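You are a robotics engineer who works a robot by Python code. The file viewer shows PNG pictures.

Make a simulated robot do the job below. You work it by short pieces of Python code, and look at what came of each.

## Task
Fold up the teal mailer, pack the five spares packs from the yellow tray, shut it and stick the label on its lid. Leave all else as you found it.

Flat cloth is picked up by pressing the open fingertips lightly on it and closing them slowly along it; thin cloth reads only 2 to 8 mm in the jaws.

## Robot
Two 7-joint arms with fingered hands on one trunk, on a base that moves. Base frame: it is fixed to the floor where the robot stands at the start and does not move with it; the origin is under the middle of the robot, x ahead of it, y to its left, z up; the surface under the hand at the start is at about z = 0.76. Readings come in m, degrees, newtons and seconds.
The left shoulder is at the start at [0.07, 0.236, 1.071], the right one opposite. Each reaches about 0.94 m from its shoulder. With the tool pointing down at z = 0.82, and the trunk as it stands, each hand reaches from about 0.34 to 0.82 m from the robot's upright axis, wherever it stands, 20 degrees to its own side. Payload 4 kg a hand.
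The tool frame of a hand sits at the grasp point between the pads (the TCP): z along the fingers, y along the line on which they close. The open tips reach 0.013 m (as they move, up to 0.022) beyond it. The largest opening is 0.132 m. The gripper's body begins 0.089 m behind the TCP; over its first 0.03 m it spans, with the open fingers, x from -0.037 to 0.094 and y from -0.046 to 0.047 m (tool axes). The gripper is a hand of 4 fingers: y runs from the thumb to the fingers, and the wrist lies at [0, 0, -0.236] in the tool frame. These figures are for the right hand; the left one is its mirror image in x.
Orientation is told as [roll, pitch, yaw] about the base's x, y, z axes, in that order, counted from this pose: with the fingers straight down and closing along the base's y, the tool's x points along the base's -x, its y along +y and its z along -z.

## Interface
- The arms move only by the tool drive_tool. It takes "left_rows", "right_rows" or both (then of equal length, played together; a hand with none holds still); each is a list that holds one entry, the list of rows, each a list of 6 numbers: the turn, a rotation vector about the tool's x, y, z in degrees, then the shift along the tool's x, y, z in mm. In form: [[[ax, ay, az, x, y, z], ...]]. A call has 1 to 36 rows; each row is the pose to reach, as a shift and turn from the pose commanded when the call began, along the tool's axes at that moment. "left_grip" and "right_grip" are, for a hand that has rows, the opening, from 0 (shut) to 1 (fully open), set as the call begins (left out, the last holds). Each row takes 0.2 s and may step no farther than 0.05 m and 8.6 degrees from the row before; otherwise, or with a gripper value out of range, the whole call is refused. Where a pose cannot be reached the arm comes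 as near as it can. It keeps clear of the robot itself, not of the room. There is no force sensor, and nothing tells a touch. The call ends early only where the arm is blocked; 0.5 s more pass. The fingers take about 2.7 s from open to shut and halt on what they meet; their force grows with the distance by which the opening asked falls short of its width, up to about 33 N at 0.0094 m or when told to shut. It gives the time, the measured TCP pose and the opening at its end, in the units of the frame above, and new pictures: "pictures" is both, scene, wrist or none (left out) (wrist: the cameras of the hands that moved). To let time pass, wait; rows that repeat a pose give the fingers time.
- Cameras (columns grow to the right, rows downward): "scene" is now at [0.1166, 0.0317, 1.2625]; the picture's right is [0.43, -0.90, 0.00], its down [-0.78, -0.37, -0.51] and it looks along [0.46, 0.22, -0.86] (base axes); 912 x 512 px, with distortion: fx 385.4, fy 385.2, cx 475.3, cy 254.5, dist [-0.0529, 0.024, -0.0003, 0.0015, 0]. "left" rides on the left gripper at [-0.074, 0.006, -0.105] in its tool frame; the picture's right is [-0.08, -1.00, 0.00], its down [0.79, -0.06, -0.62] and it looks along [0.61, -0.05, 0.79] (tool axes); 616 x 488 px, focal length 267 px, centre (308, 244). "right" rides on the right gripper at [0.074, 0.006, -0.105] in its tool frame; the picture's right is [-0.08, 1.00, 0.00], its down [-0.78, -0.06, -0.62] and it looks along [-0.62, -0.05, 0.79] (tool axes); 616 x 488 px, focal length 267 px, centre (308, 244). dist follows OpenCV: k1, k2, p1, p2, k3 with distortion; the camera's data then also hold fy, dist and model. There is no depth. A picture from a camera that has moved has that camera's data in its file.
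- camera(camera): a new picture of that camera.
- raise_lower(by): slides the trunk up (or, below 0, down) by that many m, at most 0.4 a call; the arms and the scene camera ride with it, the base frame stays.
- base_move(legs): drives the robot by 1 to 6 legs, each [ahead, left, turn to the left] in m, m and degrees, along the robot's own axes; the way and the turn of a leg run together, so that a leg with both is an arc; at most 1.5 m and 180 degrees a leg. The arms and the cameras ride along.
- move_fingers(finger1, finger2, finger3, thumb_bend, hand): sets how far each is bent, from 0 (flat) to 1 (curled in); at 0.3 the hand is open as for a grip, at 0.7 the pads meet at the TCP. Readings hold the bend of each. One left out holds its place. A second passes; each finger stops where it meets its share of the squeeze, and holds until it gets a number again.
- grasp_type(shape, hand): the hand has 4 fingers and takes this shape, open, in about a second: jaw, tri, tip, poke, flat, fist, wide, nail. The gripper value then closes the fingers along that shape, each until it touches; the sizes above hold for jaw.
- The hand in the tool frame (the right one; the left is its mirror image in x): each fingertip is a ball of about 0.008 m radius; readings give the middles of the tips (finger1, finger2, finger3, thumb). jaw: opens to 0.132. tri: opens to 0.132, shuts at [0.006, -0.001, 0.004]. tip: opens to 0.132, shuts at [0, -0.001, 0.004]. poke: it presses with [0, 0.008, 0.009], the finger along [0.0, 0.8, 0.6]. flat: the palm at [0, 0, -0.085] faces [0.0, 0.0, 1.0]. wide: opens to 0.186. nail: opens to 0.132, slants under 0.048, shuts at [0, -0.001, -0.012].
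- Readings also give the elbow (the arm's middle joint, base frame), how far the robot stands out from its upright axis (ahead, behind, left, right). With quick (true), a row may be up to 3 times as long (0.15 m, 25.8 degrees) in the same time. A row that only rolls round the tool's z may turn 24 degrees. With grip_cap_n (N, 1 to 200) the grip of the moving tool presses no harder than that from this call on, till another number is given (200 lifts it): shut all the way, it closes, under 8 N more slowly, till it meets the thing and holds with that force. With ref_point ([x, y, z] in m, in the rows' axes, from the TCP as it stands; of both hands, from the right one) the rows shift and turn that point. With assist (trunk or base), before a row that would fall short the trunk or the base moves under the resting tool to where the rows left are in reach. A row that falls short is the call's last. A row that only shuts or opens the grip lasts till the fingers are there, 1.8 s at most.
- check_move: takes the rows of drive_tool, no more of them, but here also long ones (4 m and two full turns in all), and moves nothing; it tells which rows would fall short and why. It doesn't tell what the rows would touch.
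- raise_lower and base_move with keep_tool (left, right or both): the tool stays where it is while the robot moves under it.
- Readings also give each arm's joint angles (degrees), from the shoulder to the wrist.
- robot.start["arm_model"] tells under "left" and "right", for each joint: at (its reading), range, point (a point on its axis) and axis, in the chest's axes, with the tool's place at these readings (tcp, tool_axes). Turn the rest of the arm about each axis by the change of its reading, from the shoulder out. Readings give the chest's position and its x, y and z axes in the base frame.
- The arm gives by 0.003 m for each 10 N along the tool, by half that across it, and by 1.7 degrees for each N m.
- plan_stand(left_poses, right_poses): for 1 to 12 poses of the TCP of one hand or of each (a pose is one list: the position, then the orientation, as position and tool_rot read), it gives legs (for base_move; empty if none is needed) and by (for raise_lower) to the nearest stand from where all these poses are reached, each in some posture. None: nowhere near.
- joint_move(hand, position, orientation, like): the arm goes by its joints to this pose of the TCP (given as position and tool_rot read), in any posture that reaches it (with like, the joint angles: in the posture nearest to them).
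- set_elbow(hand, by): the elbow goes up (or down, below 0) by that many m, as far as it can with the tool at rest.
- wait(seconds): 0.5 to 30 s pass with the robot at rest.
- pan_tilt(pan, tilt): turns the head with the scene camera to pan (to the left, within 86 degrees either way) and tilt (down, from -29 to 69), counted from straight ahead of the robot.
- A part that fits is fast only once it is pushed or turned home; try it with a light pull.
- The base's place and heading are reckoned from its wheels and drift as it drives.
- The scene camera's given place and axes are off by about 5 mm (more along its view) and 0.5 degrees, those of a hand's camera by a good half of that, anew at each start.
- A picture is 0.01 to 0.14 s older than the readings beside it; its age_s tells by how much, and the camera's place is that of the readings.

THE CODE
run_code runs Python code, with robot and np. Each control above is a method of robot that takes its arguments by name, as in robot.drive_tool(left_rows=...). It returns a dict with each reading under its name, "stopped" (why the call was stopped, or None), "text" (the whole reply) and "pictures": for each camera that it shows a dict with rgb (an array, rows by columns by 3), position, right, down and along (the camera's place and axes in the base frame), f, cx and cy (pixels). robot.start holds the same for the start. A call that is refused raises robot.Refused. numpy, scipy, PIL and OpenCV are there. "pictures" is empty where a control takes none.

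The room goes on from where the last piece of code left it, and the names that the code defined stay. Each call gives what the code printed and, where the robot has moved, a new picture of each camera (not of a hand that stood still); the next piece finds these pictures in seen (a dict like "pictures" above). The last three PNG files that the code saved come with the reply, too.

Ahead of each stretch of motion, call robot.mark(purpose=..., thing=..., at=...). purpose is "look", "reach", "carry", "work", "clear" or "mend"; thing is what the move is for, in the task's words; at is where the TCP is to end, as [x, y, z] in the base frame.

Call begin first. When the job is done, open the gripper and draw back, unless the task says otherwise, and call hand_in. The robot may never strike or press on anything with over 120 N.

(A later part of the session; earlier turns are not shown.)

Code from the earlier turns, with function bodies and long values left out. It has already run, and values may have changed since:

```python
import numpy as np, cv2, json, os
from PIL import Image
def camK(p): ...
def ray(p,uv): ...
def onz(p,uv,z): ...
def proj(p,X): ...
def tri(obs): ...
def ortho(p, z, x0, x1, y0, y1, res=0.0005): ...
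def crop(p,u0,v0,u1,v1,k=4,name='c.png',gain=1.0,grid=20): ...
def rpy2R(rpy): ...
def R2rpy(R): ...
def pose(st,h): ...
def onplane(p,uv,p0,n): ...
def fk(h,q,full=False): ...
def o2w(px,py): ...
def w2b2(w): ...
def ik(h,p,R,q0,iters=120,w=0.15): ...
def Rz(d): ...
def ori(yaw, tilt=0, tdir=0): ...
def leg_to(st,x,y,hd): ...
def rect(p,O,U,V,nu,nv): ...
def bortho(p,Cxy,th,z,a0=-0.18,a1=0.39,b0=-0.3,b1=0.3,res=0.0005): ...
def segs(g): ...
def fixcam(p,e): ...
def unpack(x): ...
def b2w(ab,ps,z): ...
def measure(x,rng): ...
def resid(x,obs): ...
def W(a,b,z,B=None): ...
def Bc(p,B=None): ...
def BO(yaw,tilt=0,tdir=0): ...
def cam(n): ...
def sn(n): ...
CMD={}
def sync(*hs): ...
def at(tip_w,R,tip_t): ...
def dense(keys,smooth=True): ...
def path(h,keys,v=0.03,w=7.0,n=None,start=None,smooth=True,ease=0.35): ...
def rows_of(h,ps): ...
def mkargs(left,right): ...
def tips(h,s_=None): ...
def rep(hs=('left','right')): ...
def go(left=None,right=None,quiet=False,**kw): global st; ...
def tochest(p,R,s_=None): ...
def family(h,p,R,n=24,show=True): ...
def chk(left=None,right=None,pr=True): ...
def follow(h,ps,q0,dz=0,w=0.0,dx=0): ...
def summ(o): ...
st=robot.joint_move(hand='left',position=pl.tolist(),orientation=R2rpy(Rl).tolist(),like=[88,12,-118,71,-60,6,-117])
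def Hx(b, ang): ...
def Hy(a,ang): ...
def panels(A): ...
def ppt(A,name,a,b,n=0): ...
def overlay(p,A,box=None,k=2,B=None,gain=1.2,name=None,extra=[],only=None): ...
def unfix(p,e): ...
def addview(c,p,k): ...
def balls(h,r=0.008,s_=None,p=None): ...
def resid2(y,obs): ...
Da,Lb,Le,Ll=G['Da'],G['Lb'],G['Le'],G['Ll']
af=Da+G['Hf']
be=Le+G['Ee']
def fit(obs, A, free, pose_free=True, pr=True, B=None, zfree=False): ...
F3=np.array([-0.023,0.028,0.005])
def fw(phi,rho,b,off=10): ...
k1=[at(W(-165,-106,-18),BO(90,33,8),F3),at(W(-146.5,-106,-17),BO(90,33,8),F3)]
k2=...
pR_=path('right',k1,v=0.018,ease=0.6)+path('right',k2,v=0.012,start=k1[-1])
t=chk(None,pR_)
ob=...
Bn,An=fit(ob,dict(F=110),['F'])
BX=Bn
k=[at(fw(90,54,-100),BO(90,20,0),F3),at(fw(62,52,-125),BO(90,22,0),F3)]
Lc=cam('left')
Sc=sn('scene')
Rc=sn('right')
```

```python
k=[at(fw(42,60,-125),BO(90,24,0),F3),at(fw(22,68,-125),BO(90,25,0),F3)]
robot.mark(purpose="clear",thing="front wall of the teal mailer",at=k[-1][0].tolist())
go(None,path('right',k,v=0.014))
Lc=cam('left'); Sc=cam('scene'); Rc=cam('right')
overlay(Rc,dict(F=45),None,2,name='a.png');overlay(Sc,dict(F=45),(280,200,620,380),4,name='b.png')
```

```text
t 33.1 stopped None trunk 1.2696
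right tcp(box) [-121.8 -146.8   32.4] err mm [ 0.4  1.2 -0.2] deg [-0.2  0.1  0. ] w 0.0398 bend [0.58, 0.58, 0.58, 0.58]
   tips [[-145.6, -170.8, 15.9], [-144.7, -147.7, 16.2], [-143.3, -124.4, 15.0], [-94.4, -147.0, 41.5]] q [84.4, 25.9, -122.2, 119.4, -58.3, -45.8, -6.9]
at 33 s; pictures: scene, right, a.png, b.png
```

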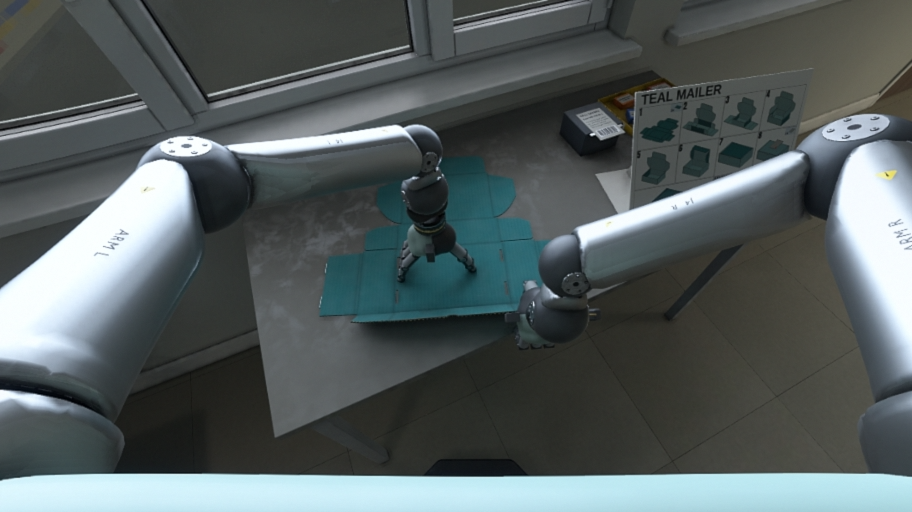

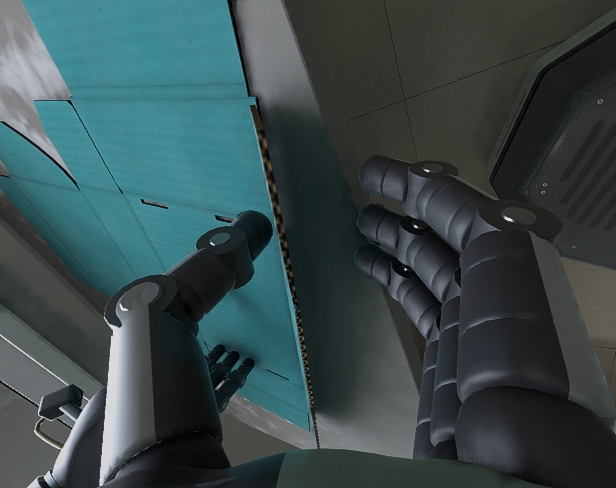

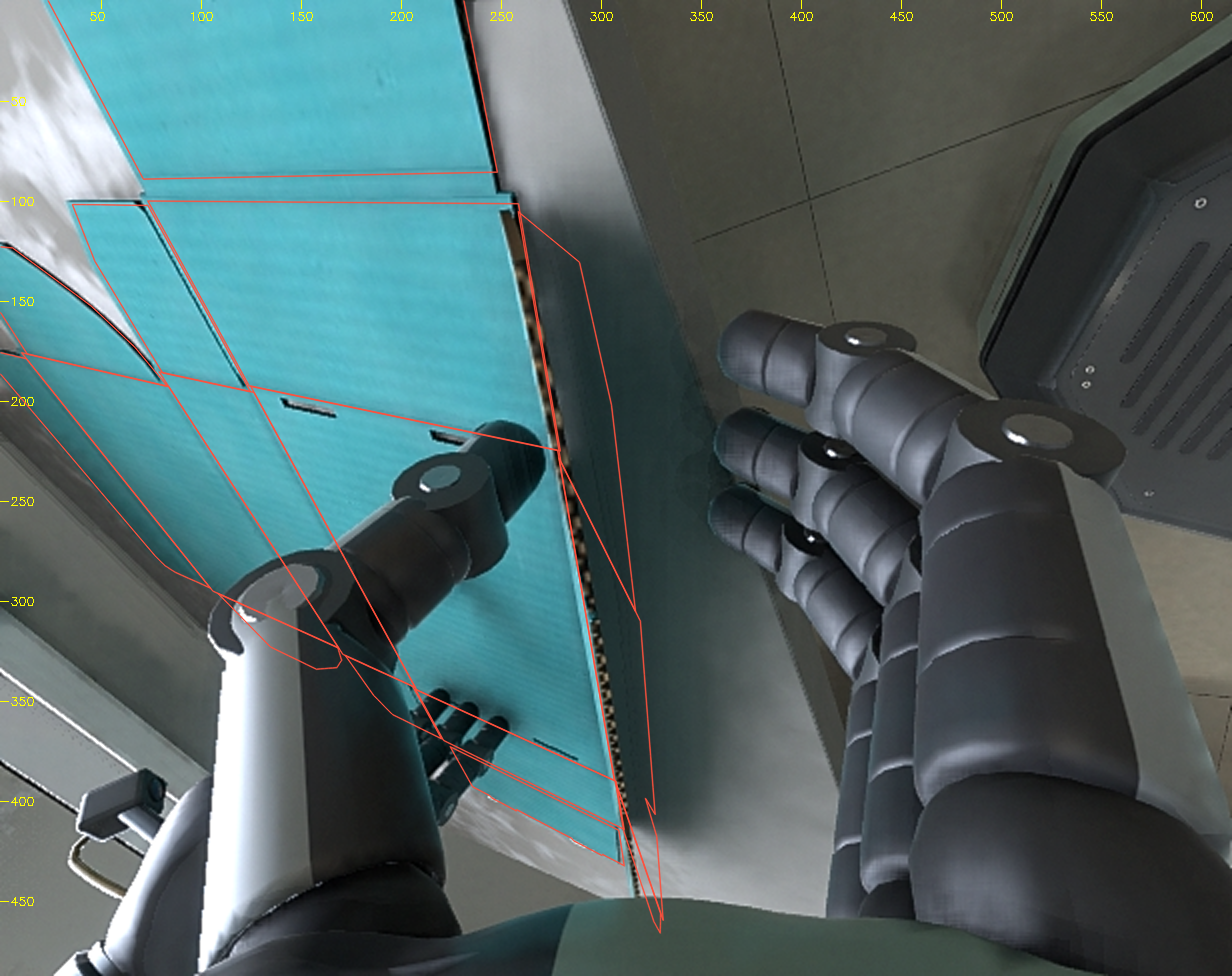

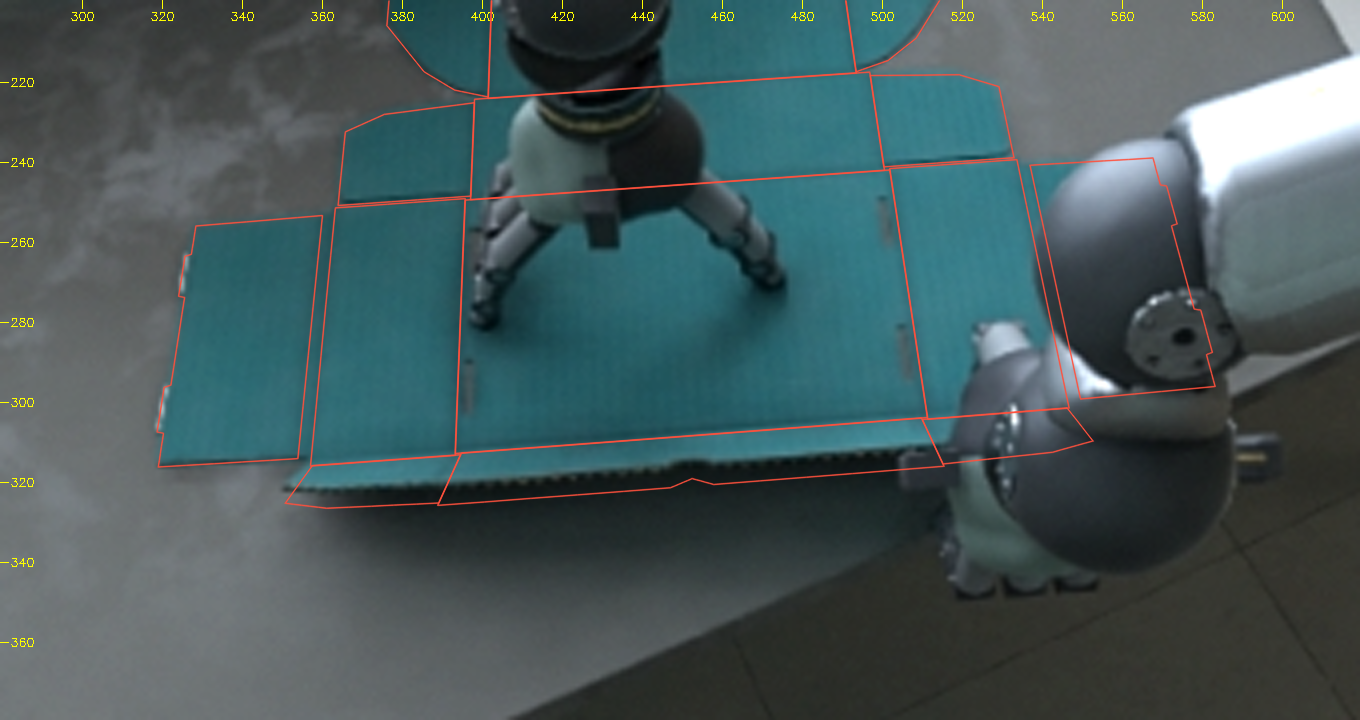

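```python
def earpt(t,s_,phi,e,rho=40,r=52,off=10):
    # t=-1 front wall, +1 back wall; s_=+1 left, -1 right
    f=np.radians(phi);e=np.radians(e)
    u=np.array([t*np.cos(f),0,np.sin(f)]);n=np.array([-t*np.sin(f),0,np.cos(f)]);o=np.array([0,s_,0.])
    d=np.cos(e)*o+np.sin(e)*n; dn=-np.sin(e)*o+np.cos(e)*n
    return np.array([t*Da,s_*Le,0])+rho*u+r*d-off*dn
Re=BO(90,25,0)
k=[at(W(-122,-160,25),Re,F3)]+[at(W(*earpt(-1,-1,60,e)),Re,F3) for e in (0,25,50,75,92,105)]
pR_=path('right',k,v=0.016); t=chk(None,pR_); assert 'every row' in t
robot.mark(purpose="work",thing="right front ear of the teal mailer",at=k[-1][0].tolist())
go(None,pR_)
Lc=cam('left'); Sc=cam('scene'); Rc=cam('right')
A=dict(F=60,eFR=105)
overlay(Rc,A,None,2,name='a.png');overlay(Lc,A,None,2,name='b.png')
```

```text
CHECK 0 12 every row is in reach
t 36.0 stopped None trunk 1.2728
right tcp(box) [ -28.9 -134.1   75.8] err mm [ 0.7  2.  -1.6] deg [-0.2  0.1  0.2] w 0.0397 bend [0.58, 0.58, 0.59, 0.58]
   tips [[-52.7, -158.2, 59.3], [-51.9, -135.1, 59.6], [-49.7, -111.0, 59.6], [-1.5, -134.2, 84.9]] q [90.1, 23.9, -117.2, 107.7, -57.7, -32.3, -15.1]
at 36 s; pictures: scene, right, a.png, b.png
```

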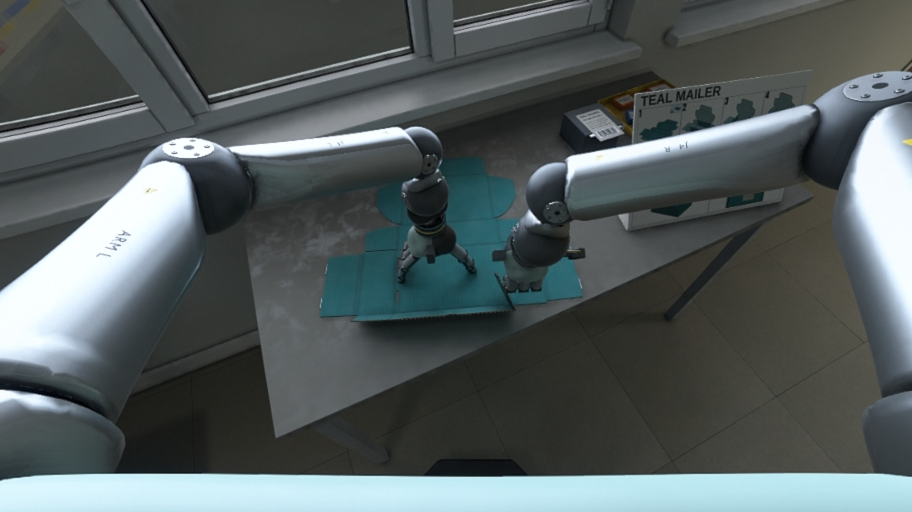

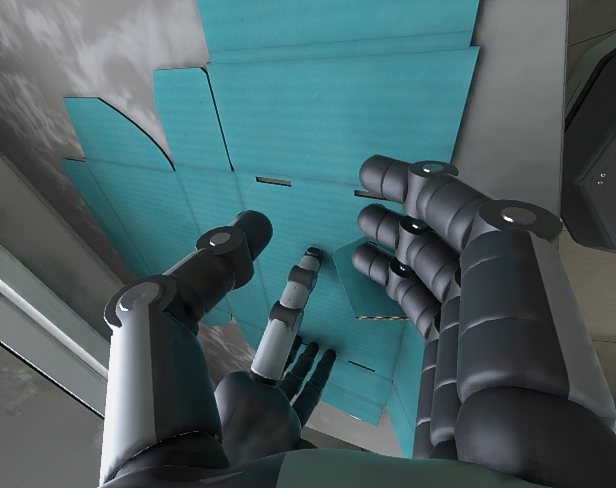

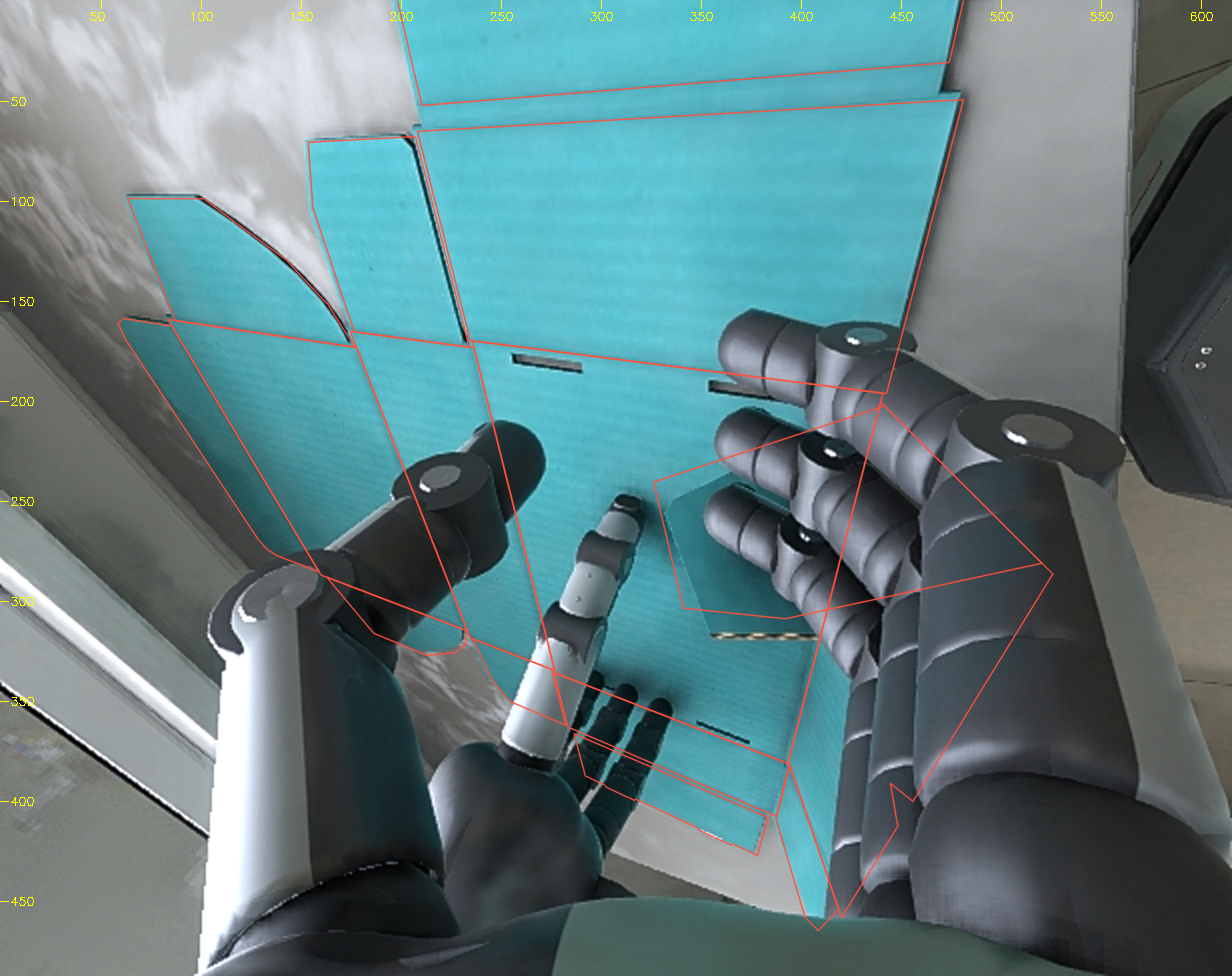

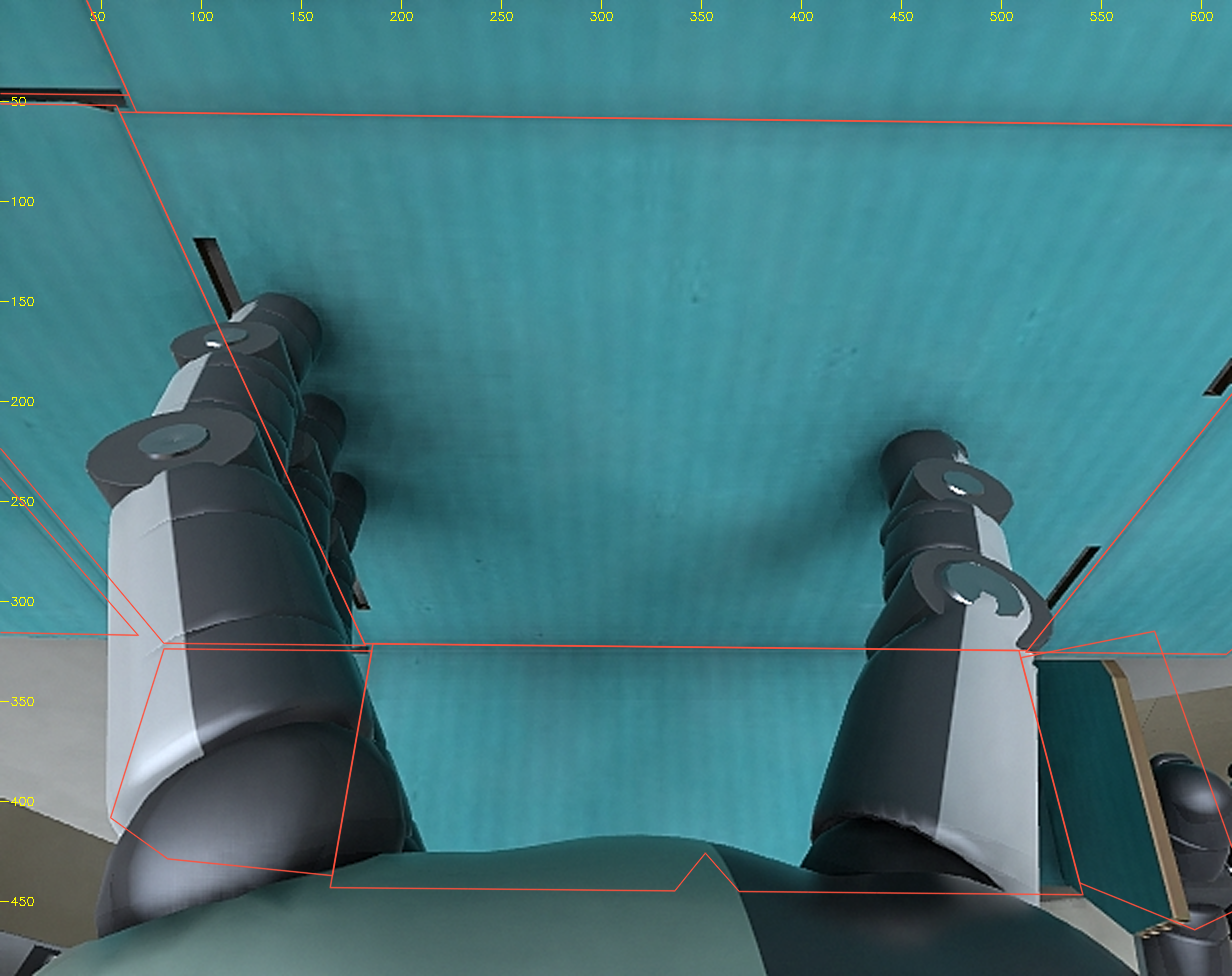

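```python
ob=[(Rc,'eFR',(-Da-55,-be),(356,317)),(Rc,'eFR',((-Da-5,-be),(-Da-55,-be)),(340,278)),(Lc,'eFR',(-Da-55,-be),(585,459)),(Lc,'eFR',((-Da-5,-be),(-Da-55,-be)),(566,385)),(Lc,'eFR',((-Da-2.5,-Le),(-Da-2.5,-be)),(540,330))]
_,An=fit(ob,A,['F','eFR'],pose_free=False)
k=[at(W(*earpt(-1,-1,56,e)),Re,F3) for e in (112,120)]
go(None,path('right',k,v=0.008))
Lc=cam('left'); Sc=cam('scene'); Rc=cam('right')
A=dict(F=56,eFR=128)
overlay(Rc,A,(200,150,500,450),3,name='a.png');overlay(Lc,A,None,2,name='b.png')
```

```text
shift(box mm) [0. 0.] dth 0.0 dz 0.0 {'F': 55.8, 'eFR': 113.3} res [ 1.8  5.2 -1.3  0.3 -1.  -0.5 -3.2]
t 37.4 stopped None trunk 1.2728
right tcp(box) [ -34.9 -121.3   77.2] err mm [ 1.3  1.3 -0.3] deg [-0.1  0.2  0. ] w 0.0406 bend [0.58, 0.58, 0.58, 0.58]
   tips [[-58.8, -145.2, 60.7], [-57.9, -122.1, 61.1], [-58.1, -98.4, 60.6], [-7.5, -121.5, 86.2]] q [89.7, 21.9, -116.6, 108.1, -59.5, -33.0, -12.3]
at 37 s; pictures: scene, right, a.png, b.png
```

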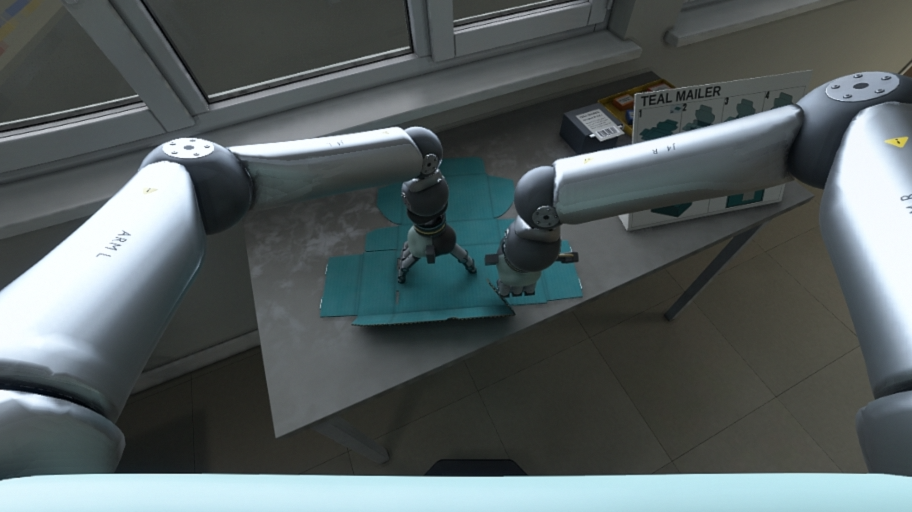

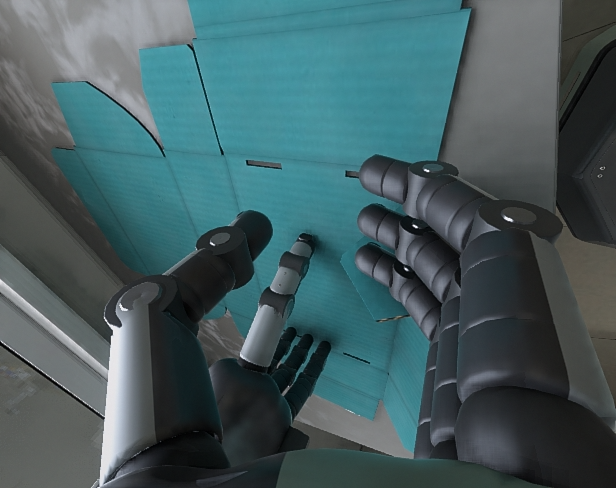

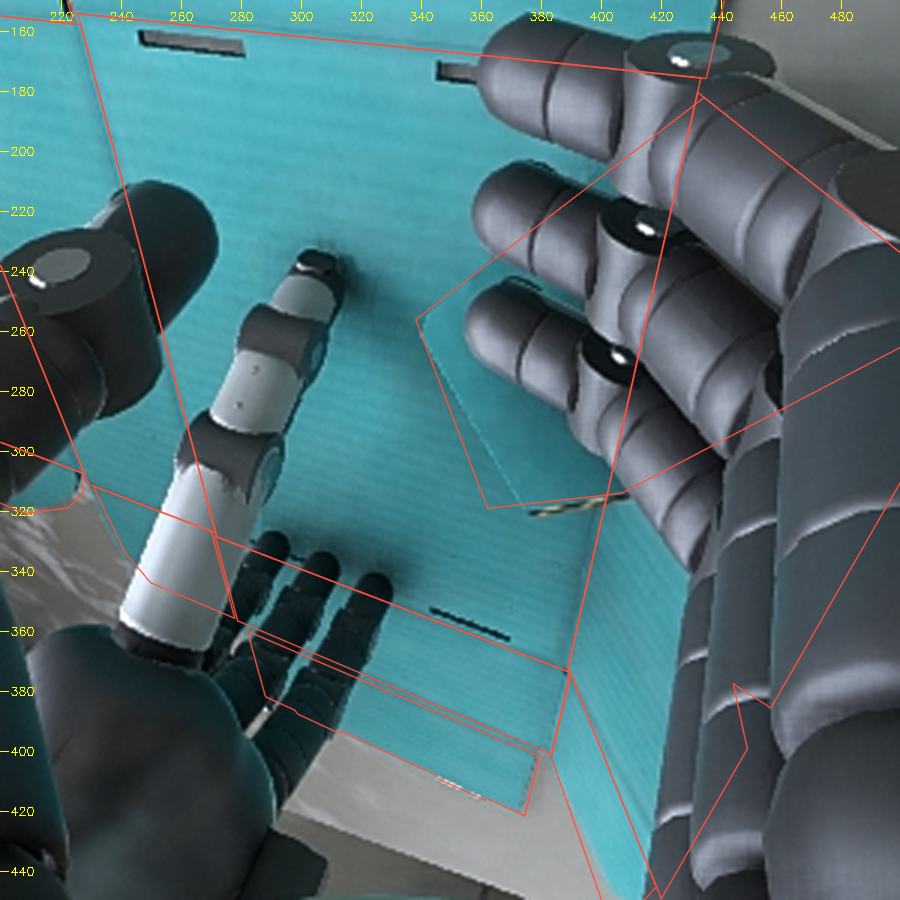

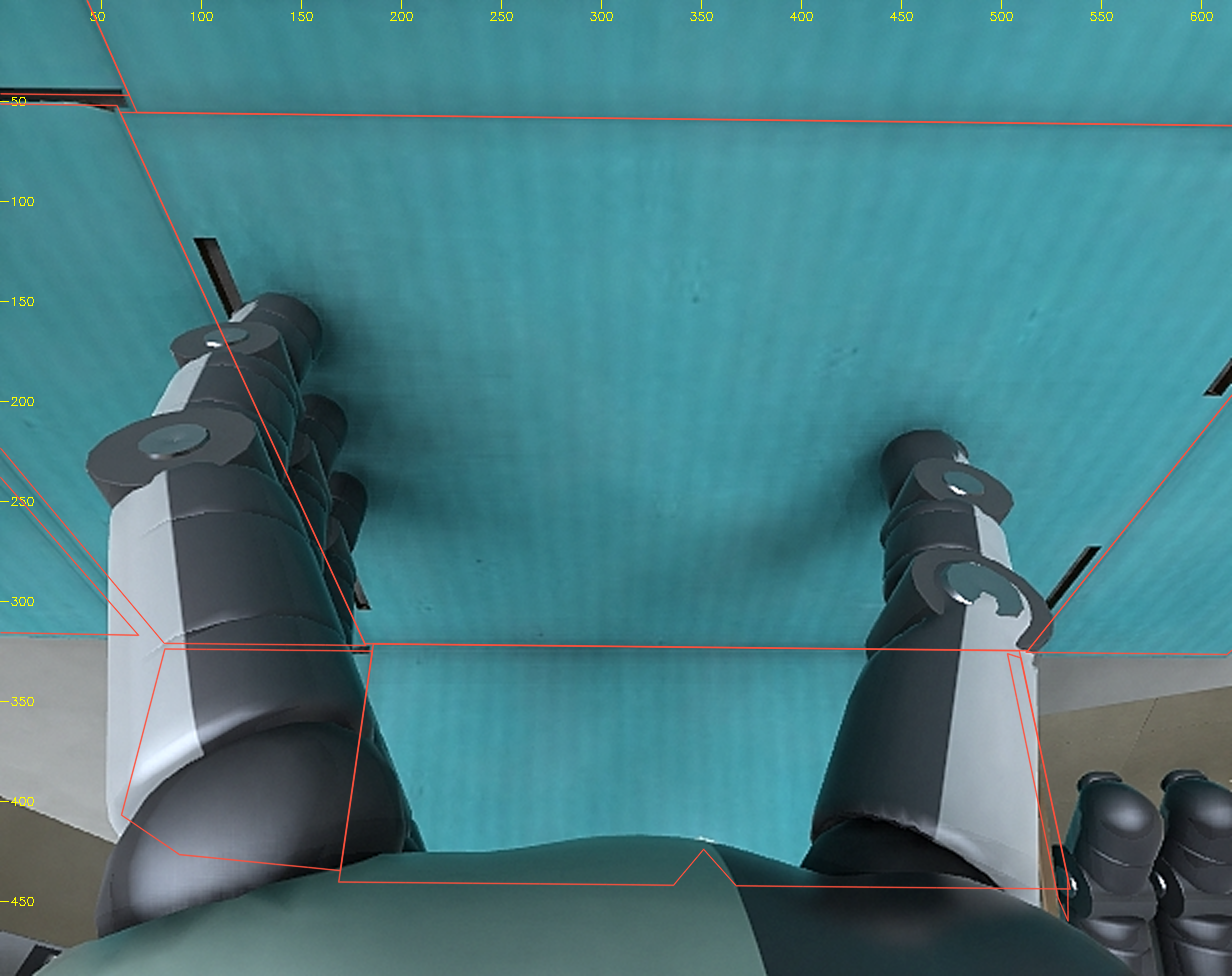

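```python
ob=[(Rc,'eFR',(-Da-55,-be),(375,321)),(Rc,'eFR',((-Da-5,-be),(-Da-55,-be)),(341,263)),(Rc,'eFR',((-Da-5,-be),(-Da-55,-be)),(360,294)),(Sc,'F',((-af,20),(-af,110)),(400,321.5))]
_,An=fit(ob,A,['F','eFR'],pose_free=False)
k=[at(W(*earpt(-1,-1,48,e)),Re,F3) for e in (125,131)]
go(None,path('right',k,v=0.008))
Sa=cam('scene'); Ra=cam('right')
k=[at(W(*earpt(-1,-1,54,e)),Re,F3) for e in (105,80)]+[at(W(*earpt(-1,-1,55,50,r=62)),Re,F3)]
robot.mark(purpose="clear",thing="right front ear of the teal mailer",at=k[-1][0].tolist())
go(None,path('right',k,v=0.02))
Lc=cam('left'); Sc=cam('scene'); Rc=cam('right')
A=dict(F=55,eFR=80)
Image.fromarray(np.hstack([overlay(Ra,dict(F=45,eFR=140),(280,180,480,430),3),overlay(Sa,dict(F=45,eFR=140),(400,220,560,370),5)])).save('a.png')
overlay(Rc,A,None,2,name='b.png');overlay(Sc,A,(300,220,600,370),5,name='c.png')
```

```text
shift(box mm) [-0. -0.] dth 0.0 dz -0.0 {'F': 50.4, 'eFR': 127.2} res [-0.3  3.9 -0.1  1.8 -0.6]
t 38.5 stopped None trunk 1.2729
right tcp(box) [ -47.9 -112.    76.2] err mm [ 0.2  1.4 -0.5] deg [-0.2  0.1  0.2] w 0.0401 bend [0.58, 0.58, 0.58, 0.58]
   tips [[-71.6, -136.0, 59.7], [-70.8, -112.9, 60.0], [-71.1, -89.2, 59.5], [-20.5, -112.0, 85.3]] q [89.3, 20.7, -116.3, 109.5, -61.1, -34.1, -9.4]
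t 39.9 stopped None trunk 1.2696
right tcp(box) [ -45.3 -184.8   72.5] err mm [-0.7  2.7 -0.2] deg [-0.2  0.1  0.2] w 0.0404 bend [0.58, 0.58, 0.58, 0.58]
   tips [[-69.1, -208.8, 56.0], [-68.2, -185.7, 56.3], [-68.1, -162.2, 55.2], [-17.9, -184.8, 81.6]] q [91.1, 32.9, -119.8, 113.1, -53.9, -34.1, -20.6]
at 40 s; pictures: scene, right, a.png, b.png, c.png
```

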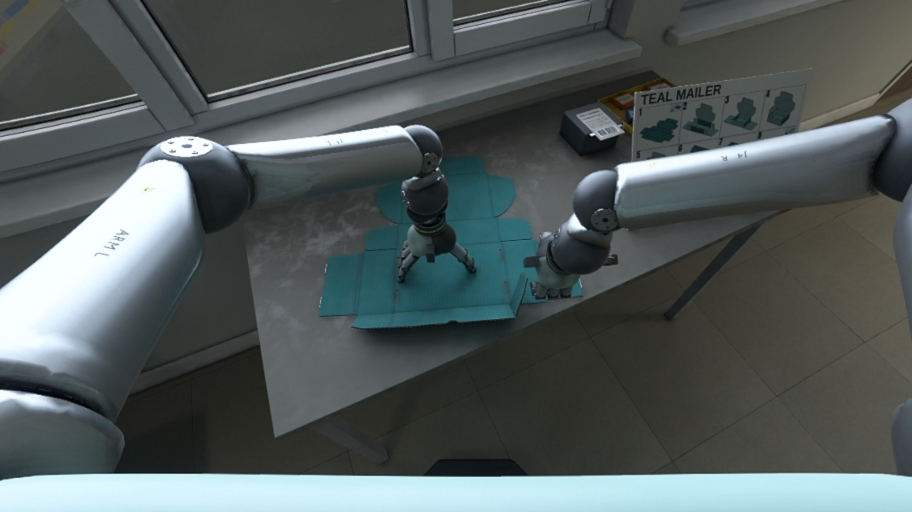

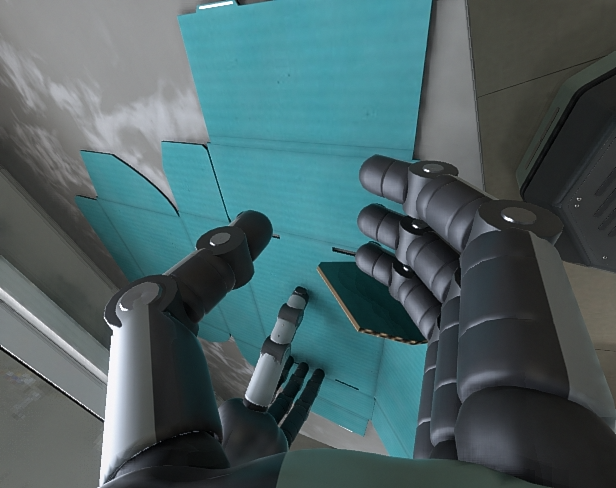

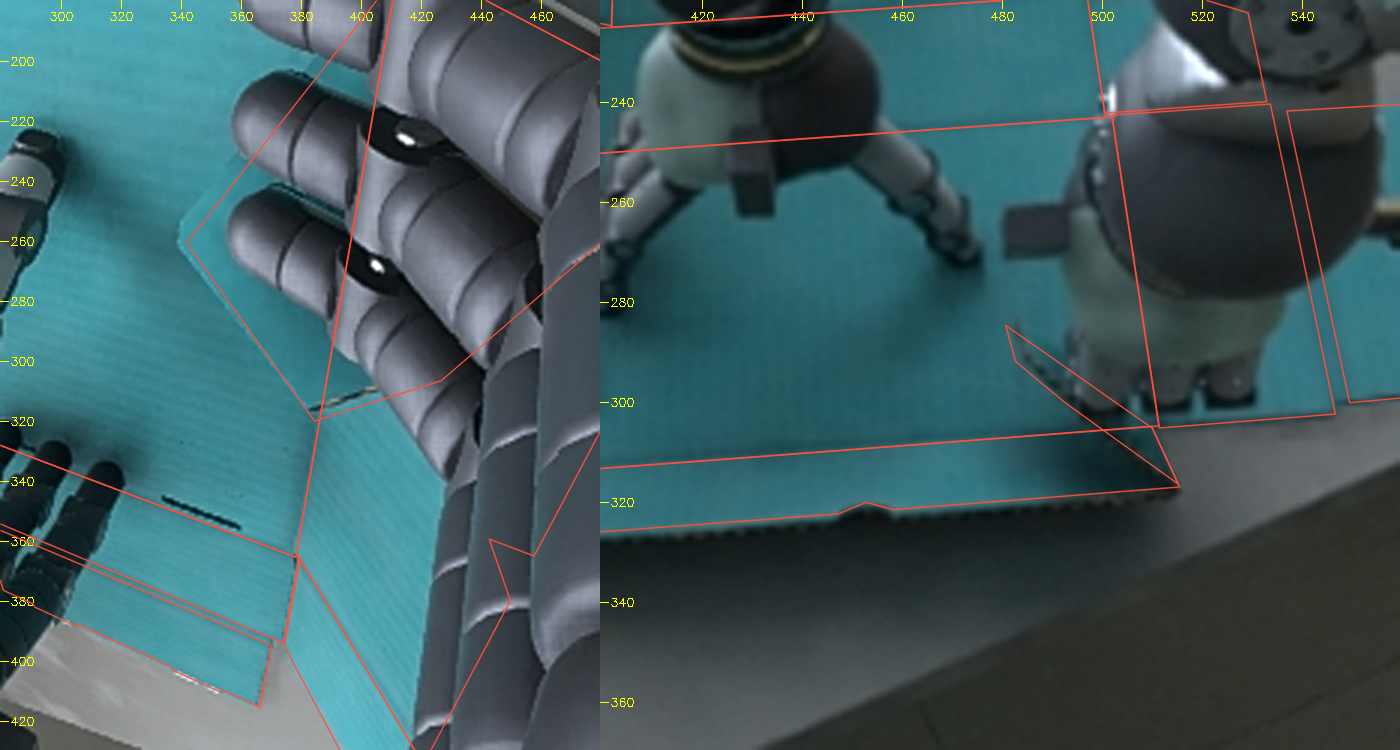

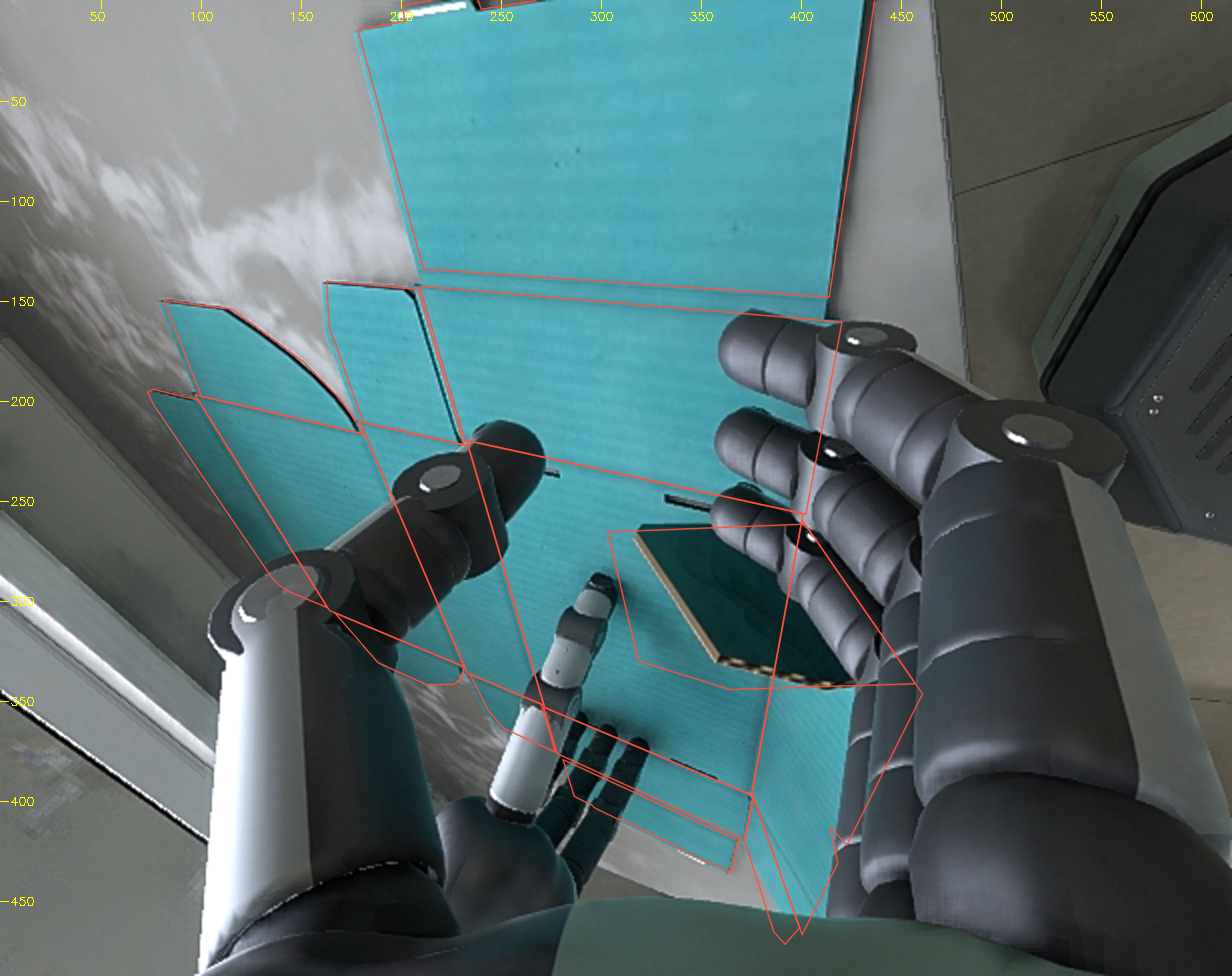

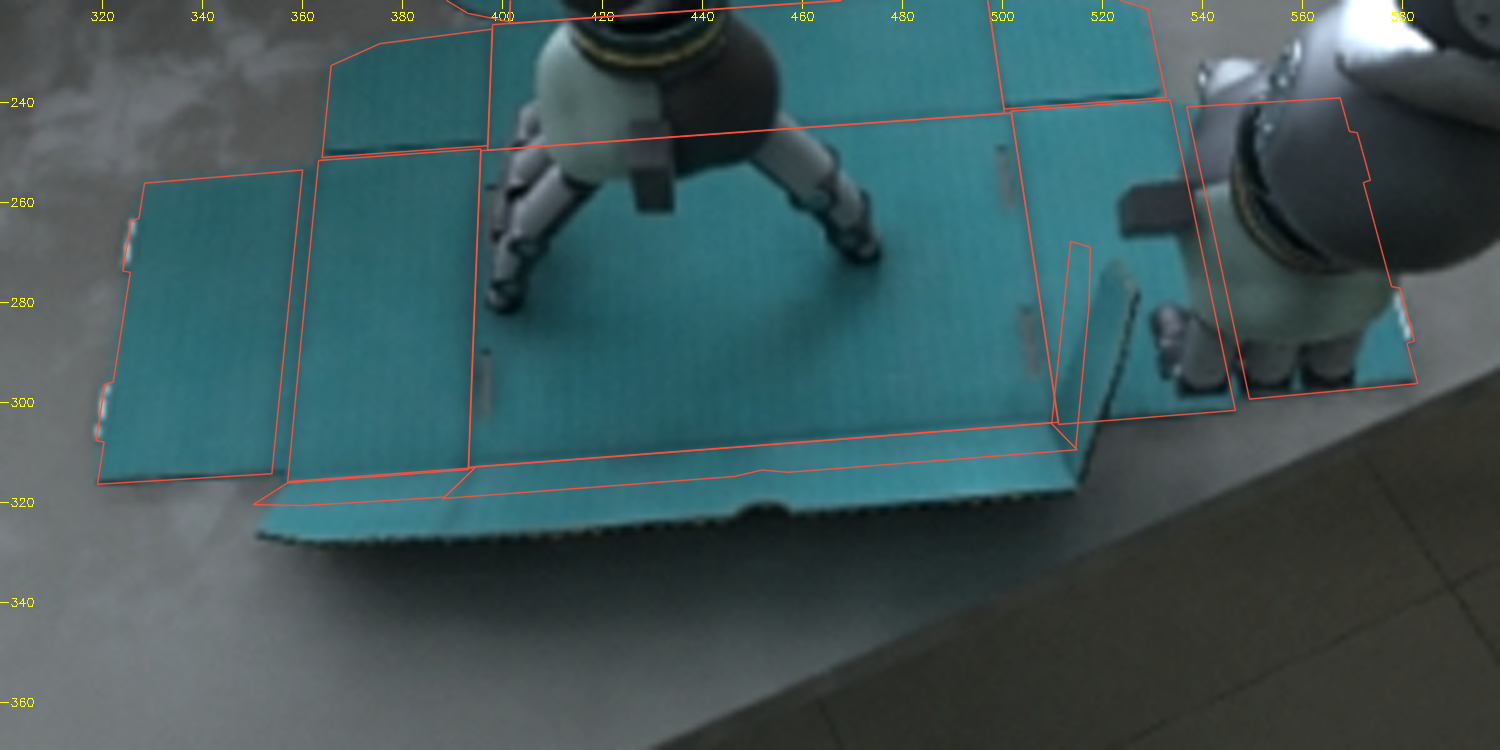

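```python
ob=[(Rc,'eFR',(-Da-55,-be),(360,329)),(Rc,'eFR',(-Da-2.5,-be),(318,263)),(Sc,'F',((-af,20),(-af,110)),(400,326)),(Sc,'F',((-af,-20),(-af,-110)),(490,319.5)),(Sc,'eFR',(-Da-55,-be),(526.5,277))]
_,A=fit(ob,dict(F=42,eFR=70),['F','eFR'],pose_free=False)
crop(Rc,150,0,480,200,4,'a.png',1.0)
print(BX)
```

```text
shift(box mm) [-0.  0.] dth -0.0 dz -0.0 {'F': 42.4, 'eFR': 68.5} res [-0.   0.4 -3.  -0.6 -0.7  0.2  0.4  1.1]
{'c': array([0.4177, 0.1434]), 'th': np.float64(-19.431366627313473), 'z': np.float64(0.7630000041819311)}
at 40 s; pictures: a.png
```

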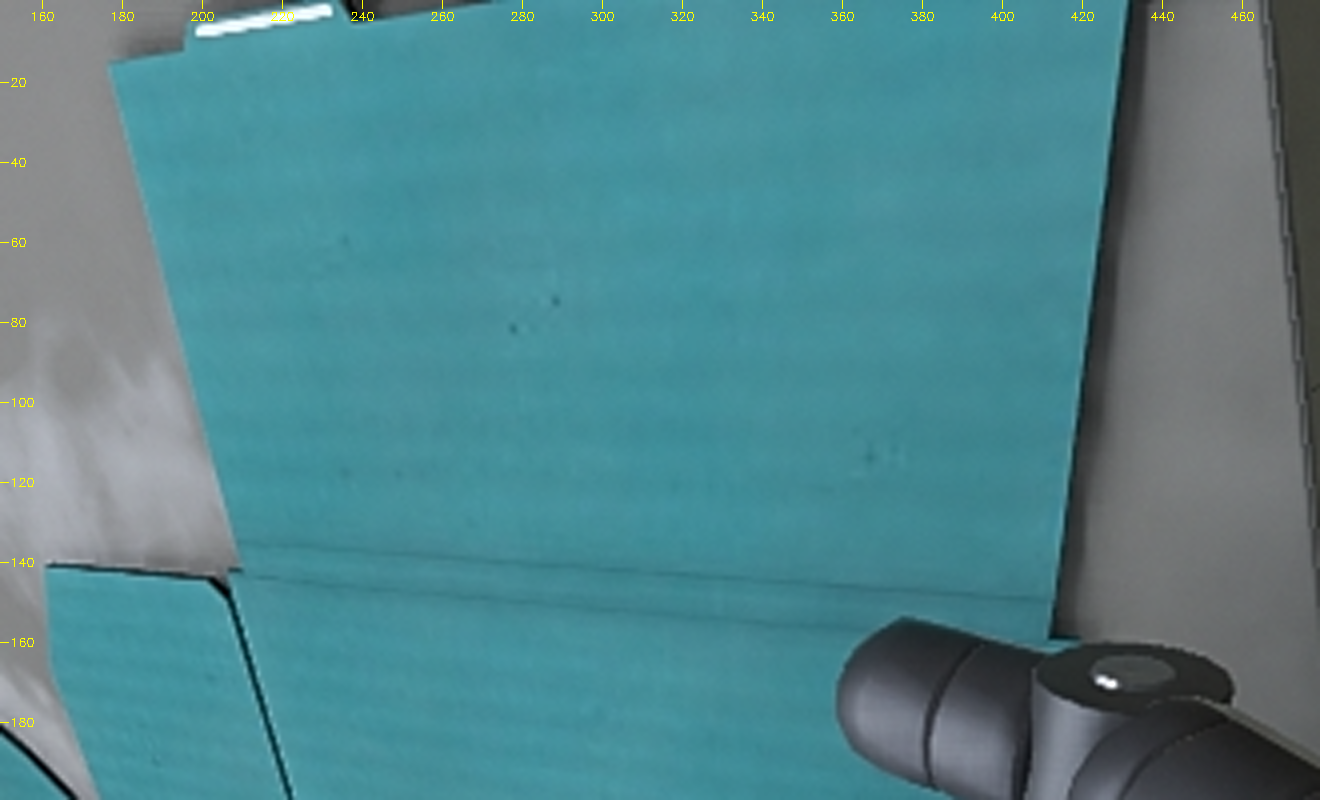

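```python
def digit(bend):
    B_=[0.0,0.3,0.58,0.7,1.0]
    f=lambda v:np.interp(bend,B_,v)
    return np.array([[0.030,-0.098],[f([0.069,0.058,0.0464,0.0415,0.028]),f([-0.060,-0.050,-0.048,-0.046,-0.043])],[f([0.090,0.069,0.040,0.027,0.0]),f([-0.032,-0.017,-0.016,-0.012,-0.022])],[f([0.103,0.074,0.028,0.008,-0.02]),f([-0.013,0.005,0.005,0.005,-0.03])]])
def g2b(gr): return 0.7-0.4*gr
def hand_spheres(h,bf,bt=None):
    bt=bf if bt is None else bt; m=1 if h=='right' else -1; o=[]
    bfs=bf if np.ndim(bf) else [bf]*3
    if np.ndim(bt): bt=bt[0]
    for nm,x_,sg,b_ in (('f1',0.023*m,1,bfs[0]),('f2',0,1,bfs[1]),('f3',-0.023*m,1,bfs[2]),('th',0,-1,bt)):
        J=digit(b_); rr=[0.013,0.0125,0.0105,0.008] if sg>0 else [0.014,0.0135,0.0115,0.009]
        for i in range(3):
            for t in np.linspace(0,1,5)[(1 if i else 0):]:
                y_,z_=J[i]+t*(J[i+1]-J[i]); o.append((nm+'.%d'%i,np.array([x_,sg*(y_+(0.001 if sg<0 else 0)),z_]),rr[i]+t*(rr[i+1]-rr[i])))
    o+=[('palm',np.array([0,0,-0.130]),0.046),('palm',np.array([0.02,0.02,-0.105]),0.02),('palm',np.array([-0.02,0.02,-0.105]),0.02),('cuff',np.array([0,0,-0.18]),0.036),('j6',np.array([0,0,-0.236]),0.048),
        ('cam',np.array([0.078*m,0.006,-0.108]),0.018),('cam',np.array([0.085*m,0.006,-0.135]),0.010),('cam',np.array([0.06*m,0.006,-0.165]),0.010),('aux',np.array([-0.052*m,0.0,-0.15]),0.018)]
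    return o
def polydist(P,poly3):
    # distance from points P (n,3) to a planar convex-ish polygon
    n=np.cross(poly3[1]-poly3[0],poly3[2]-poly3[1]); k=2
    while np.linalg.norm(n)<1e-9: k+=1; n=np.cross(poly3[1]-poly3[0],poly3[k]-poly3[1])
    n/=np.linalg.norm(n); e1=poly3[1]-poly3[0]; e1/=np.linalg.norm(e1); e2=np.cross(n,e1)
    c2=(np.c_[(poly3-poly3[0])@e1,(poly3-poly3[0])@e2]*1000).astype(np.float32); Q=P-poly3[0]
    d=np.array([max(0,-cv2.pointPolygonTest(c2,(float(q@e1*1000),float(q@e2*1000)),True))/1000 for q in Q])
    return np.hypot(d,Q@n)
CARD=np.array([[0.3712,-0.2806,0.761],[0.5196,-0.3083,1.0234],[0.4372,-0.7153,1.026],[0.289,-0.688,0.761]])
def wpanels(A,B=None,TW=None):
    o={}
    for n,(T,poly) in panels(A).items():
        P=np.array([W(*(T@np.array([a,b,-1,1.]))[:3],B=B) for a,b in poly])
        o[n]=P if TW is None else P@TW[:3,:3].T+TW[:3,3]
    return o
def wsph(h,ps,bf,bt=None):
    S=hand_spheres(h,bf,bt); return [s_[0] for s_ in S],np.array([ps[0]+ps[1]@s_[1] for s_ in S]),np.array([s_[2] for s_ in S])
def clear(h,ps,bf,bt=None,A=None,lim=8,B=None,TW=None,table=True):
    N,P,r=wsph(h,ps,bf,bt); out={}
    obj=wpanels(A,B,TW) if A is not None else {}
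    obj['card']=CARD
    for n,poly in obj.items():
        d=(polydist(P,poly)-r-0.001)*1000; i=d.argmin()
        if d[i]<lim: out[n]=(N[i],round(float(d[i]),1))
    d=np.where(P[:,0]>0.25-r,(P[:,2]-r-0.761)*1000,999); i=d.argmin()
    if table and d[i]<lim: out['table']=(N[i],round(float(d[i]),1))
    return out
def armsph(h,q,s_=None):
    s_=s_ or st; pos,Rm,pts,axs=fk(h,q,True); Am=np.array(s_['chest axes']).T; w=(pts+[0.0016,0.003,-0.002])@Am.T+np.array(s_['chest position'])
    P=[w[5],(w[4]+w[5])/2,w[4]]+[w[4]+t*(w[3]-w[4]) for t in np.linspace(0.15,1,6)]+[w[3]+t*(w[1]-w[3]) for t in (0.2,0.4,0.6)]
    return np.array(P),np.array([0.048,0.042,0.045]+[0.042,0.044,0.046,0.048,0.05,0.058]+[0.055]*3)
def armcheck(h,ps,q0=None,poly=None):
    o=follow(h,ps,q0 if q0 is not None else st[h+'_joint angles']); m=1e9
    for q,e,_ in o:
        P,r=armsph(h,q); m=min(m,((polydist(P,CARD if poly is None else poly)-r).min())*1000)
    print(h,summ(o),'arm-obstacle mm',round(m)); return o
sync('right')
F2=np.array([0,0.028,0.005])
for az in (90,100,112):
    kR=[(W(20,-235,95),BO(135,32,45)),at(W(105,-225,22),BO(90+az,42,az),F2),at(W(89,-165,8),BO(90+az,42,az),F2)]
    pp=path('right',kR,v=0.035); o=armcheck('right',pp); print(clear('right',kR[-1],0.58,lim=150)['card'] if 'card' in clear('right',kR[-1],0.58,lim=150) else '')
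Rp=BO(90,28,0); pin=W(-Da-54*np.cos(np.radians(62))-1,22,54*np.sin(np.radians(62)))
kL=[(CMD['left'][0]+[0,0,0.04],BO(0)),(W(-60,25,112),BO(45,12,0)),(pin-Rp[:,2]*0.05,Rp),(pin,Rp)]
pL_=path('left',kL,v=0.035); o=armcheck('left',pL_); chk(pL_)
for i,ps in enumerate(pL_): print(i,clear('left',ps,min(0.5,0.3+0.03*i),A=A))
```

```text
right err 0.000 margins [74. 42. 15. 30. 34. 57. 48.] end [  80.   19. -130.   47.  -13.   51. -123.] arm-obstacle mm 64
('j6', 96.8)
right err 0.000 margins [74. 33.  9. 15. 34. 39. 43.] end [  77.   12. -135.   33.  -13.   64. -129.] arm-obstacle mm 43
('j6', 82.5)
right err 0.023 margins [74. 24.  4.  3. 34. 26. 41.] end [  67.    1. -143.    5.    0.   85. -125.] arm-obstacle mm 44
('j6', 73.3)
left err 0.000 margins [82. 34. 29. 21.  1. 70. 51.] end [  83.   13. -118.  115.  -75.  -45.   19.] arm-obstacle mm 425
CHECK 19 0 every row is in reach
0 {}
1 {}
2 {}
3 {}
4 {}
5 {}
6 {}
7 {}
8 {}
9 {}
10 {}
11 {}
12 {}
13 {}
14 {}
15 {}
16 {}
17 {}
18 {}
at 40 s; pictures: scene
```

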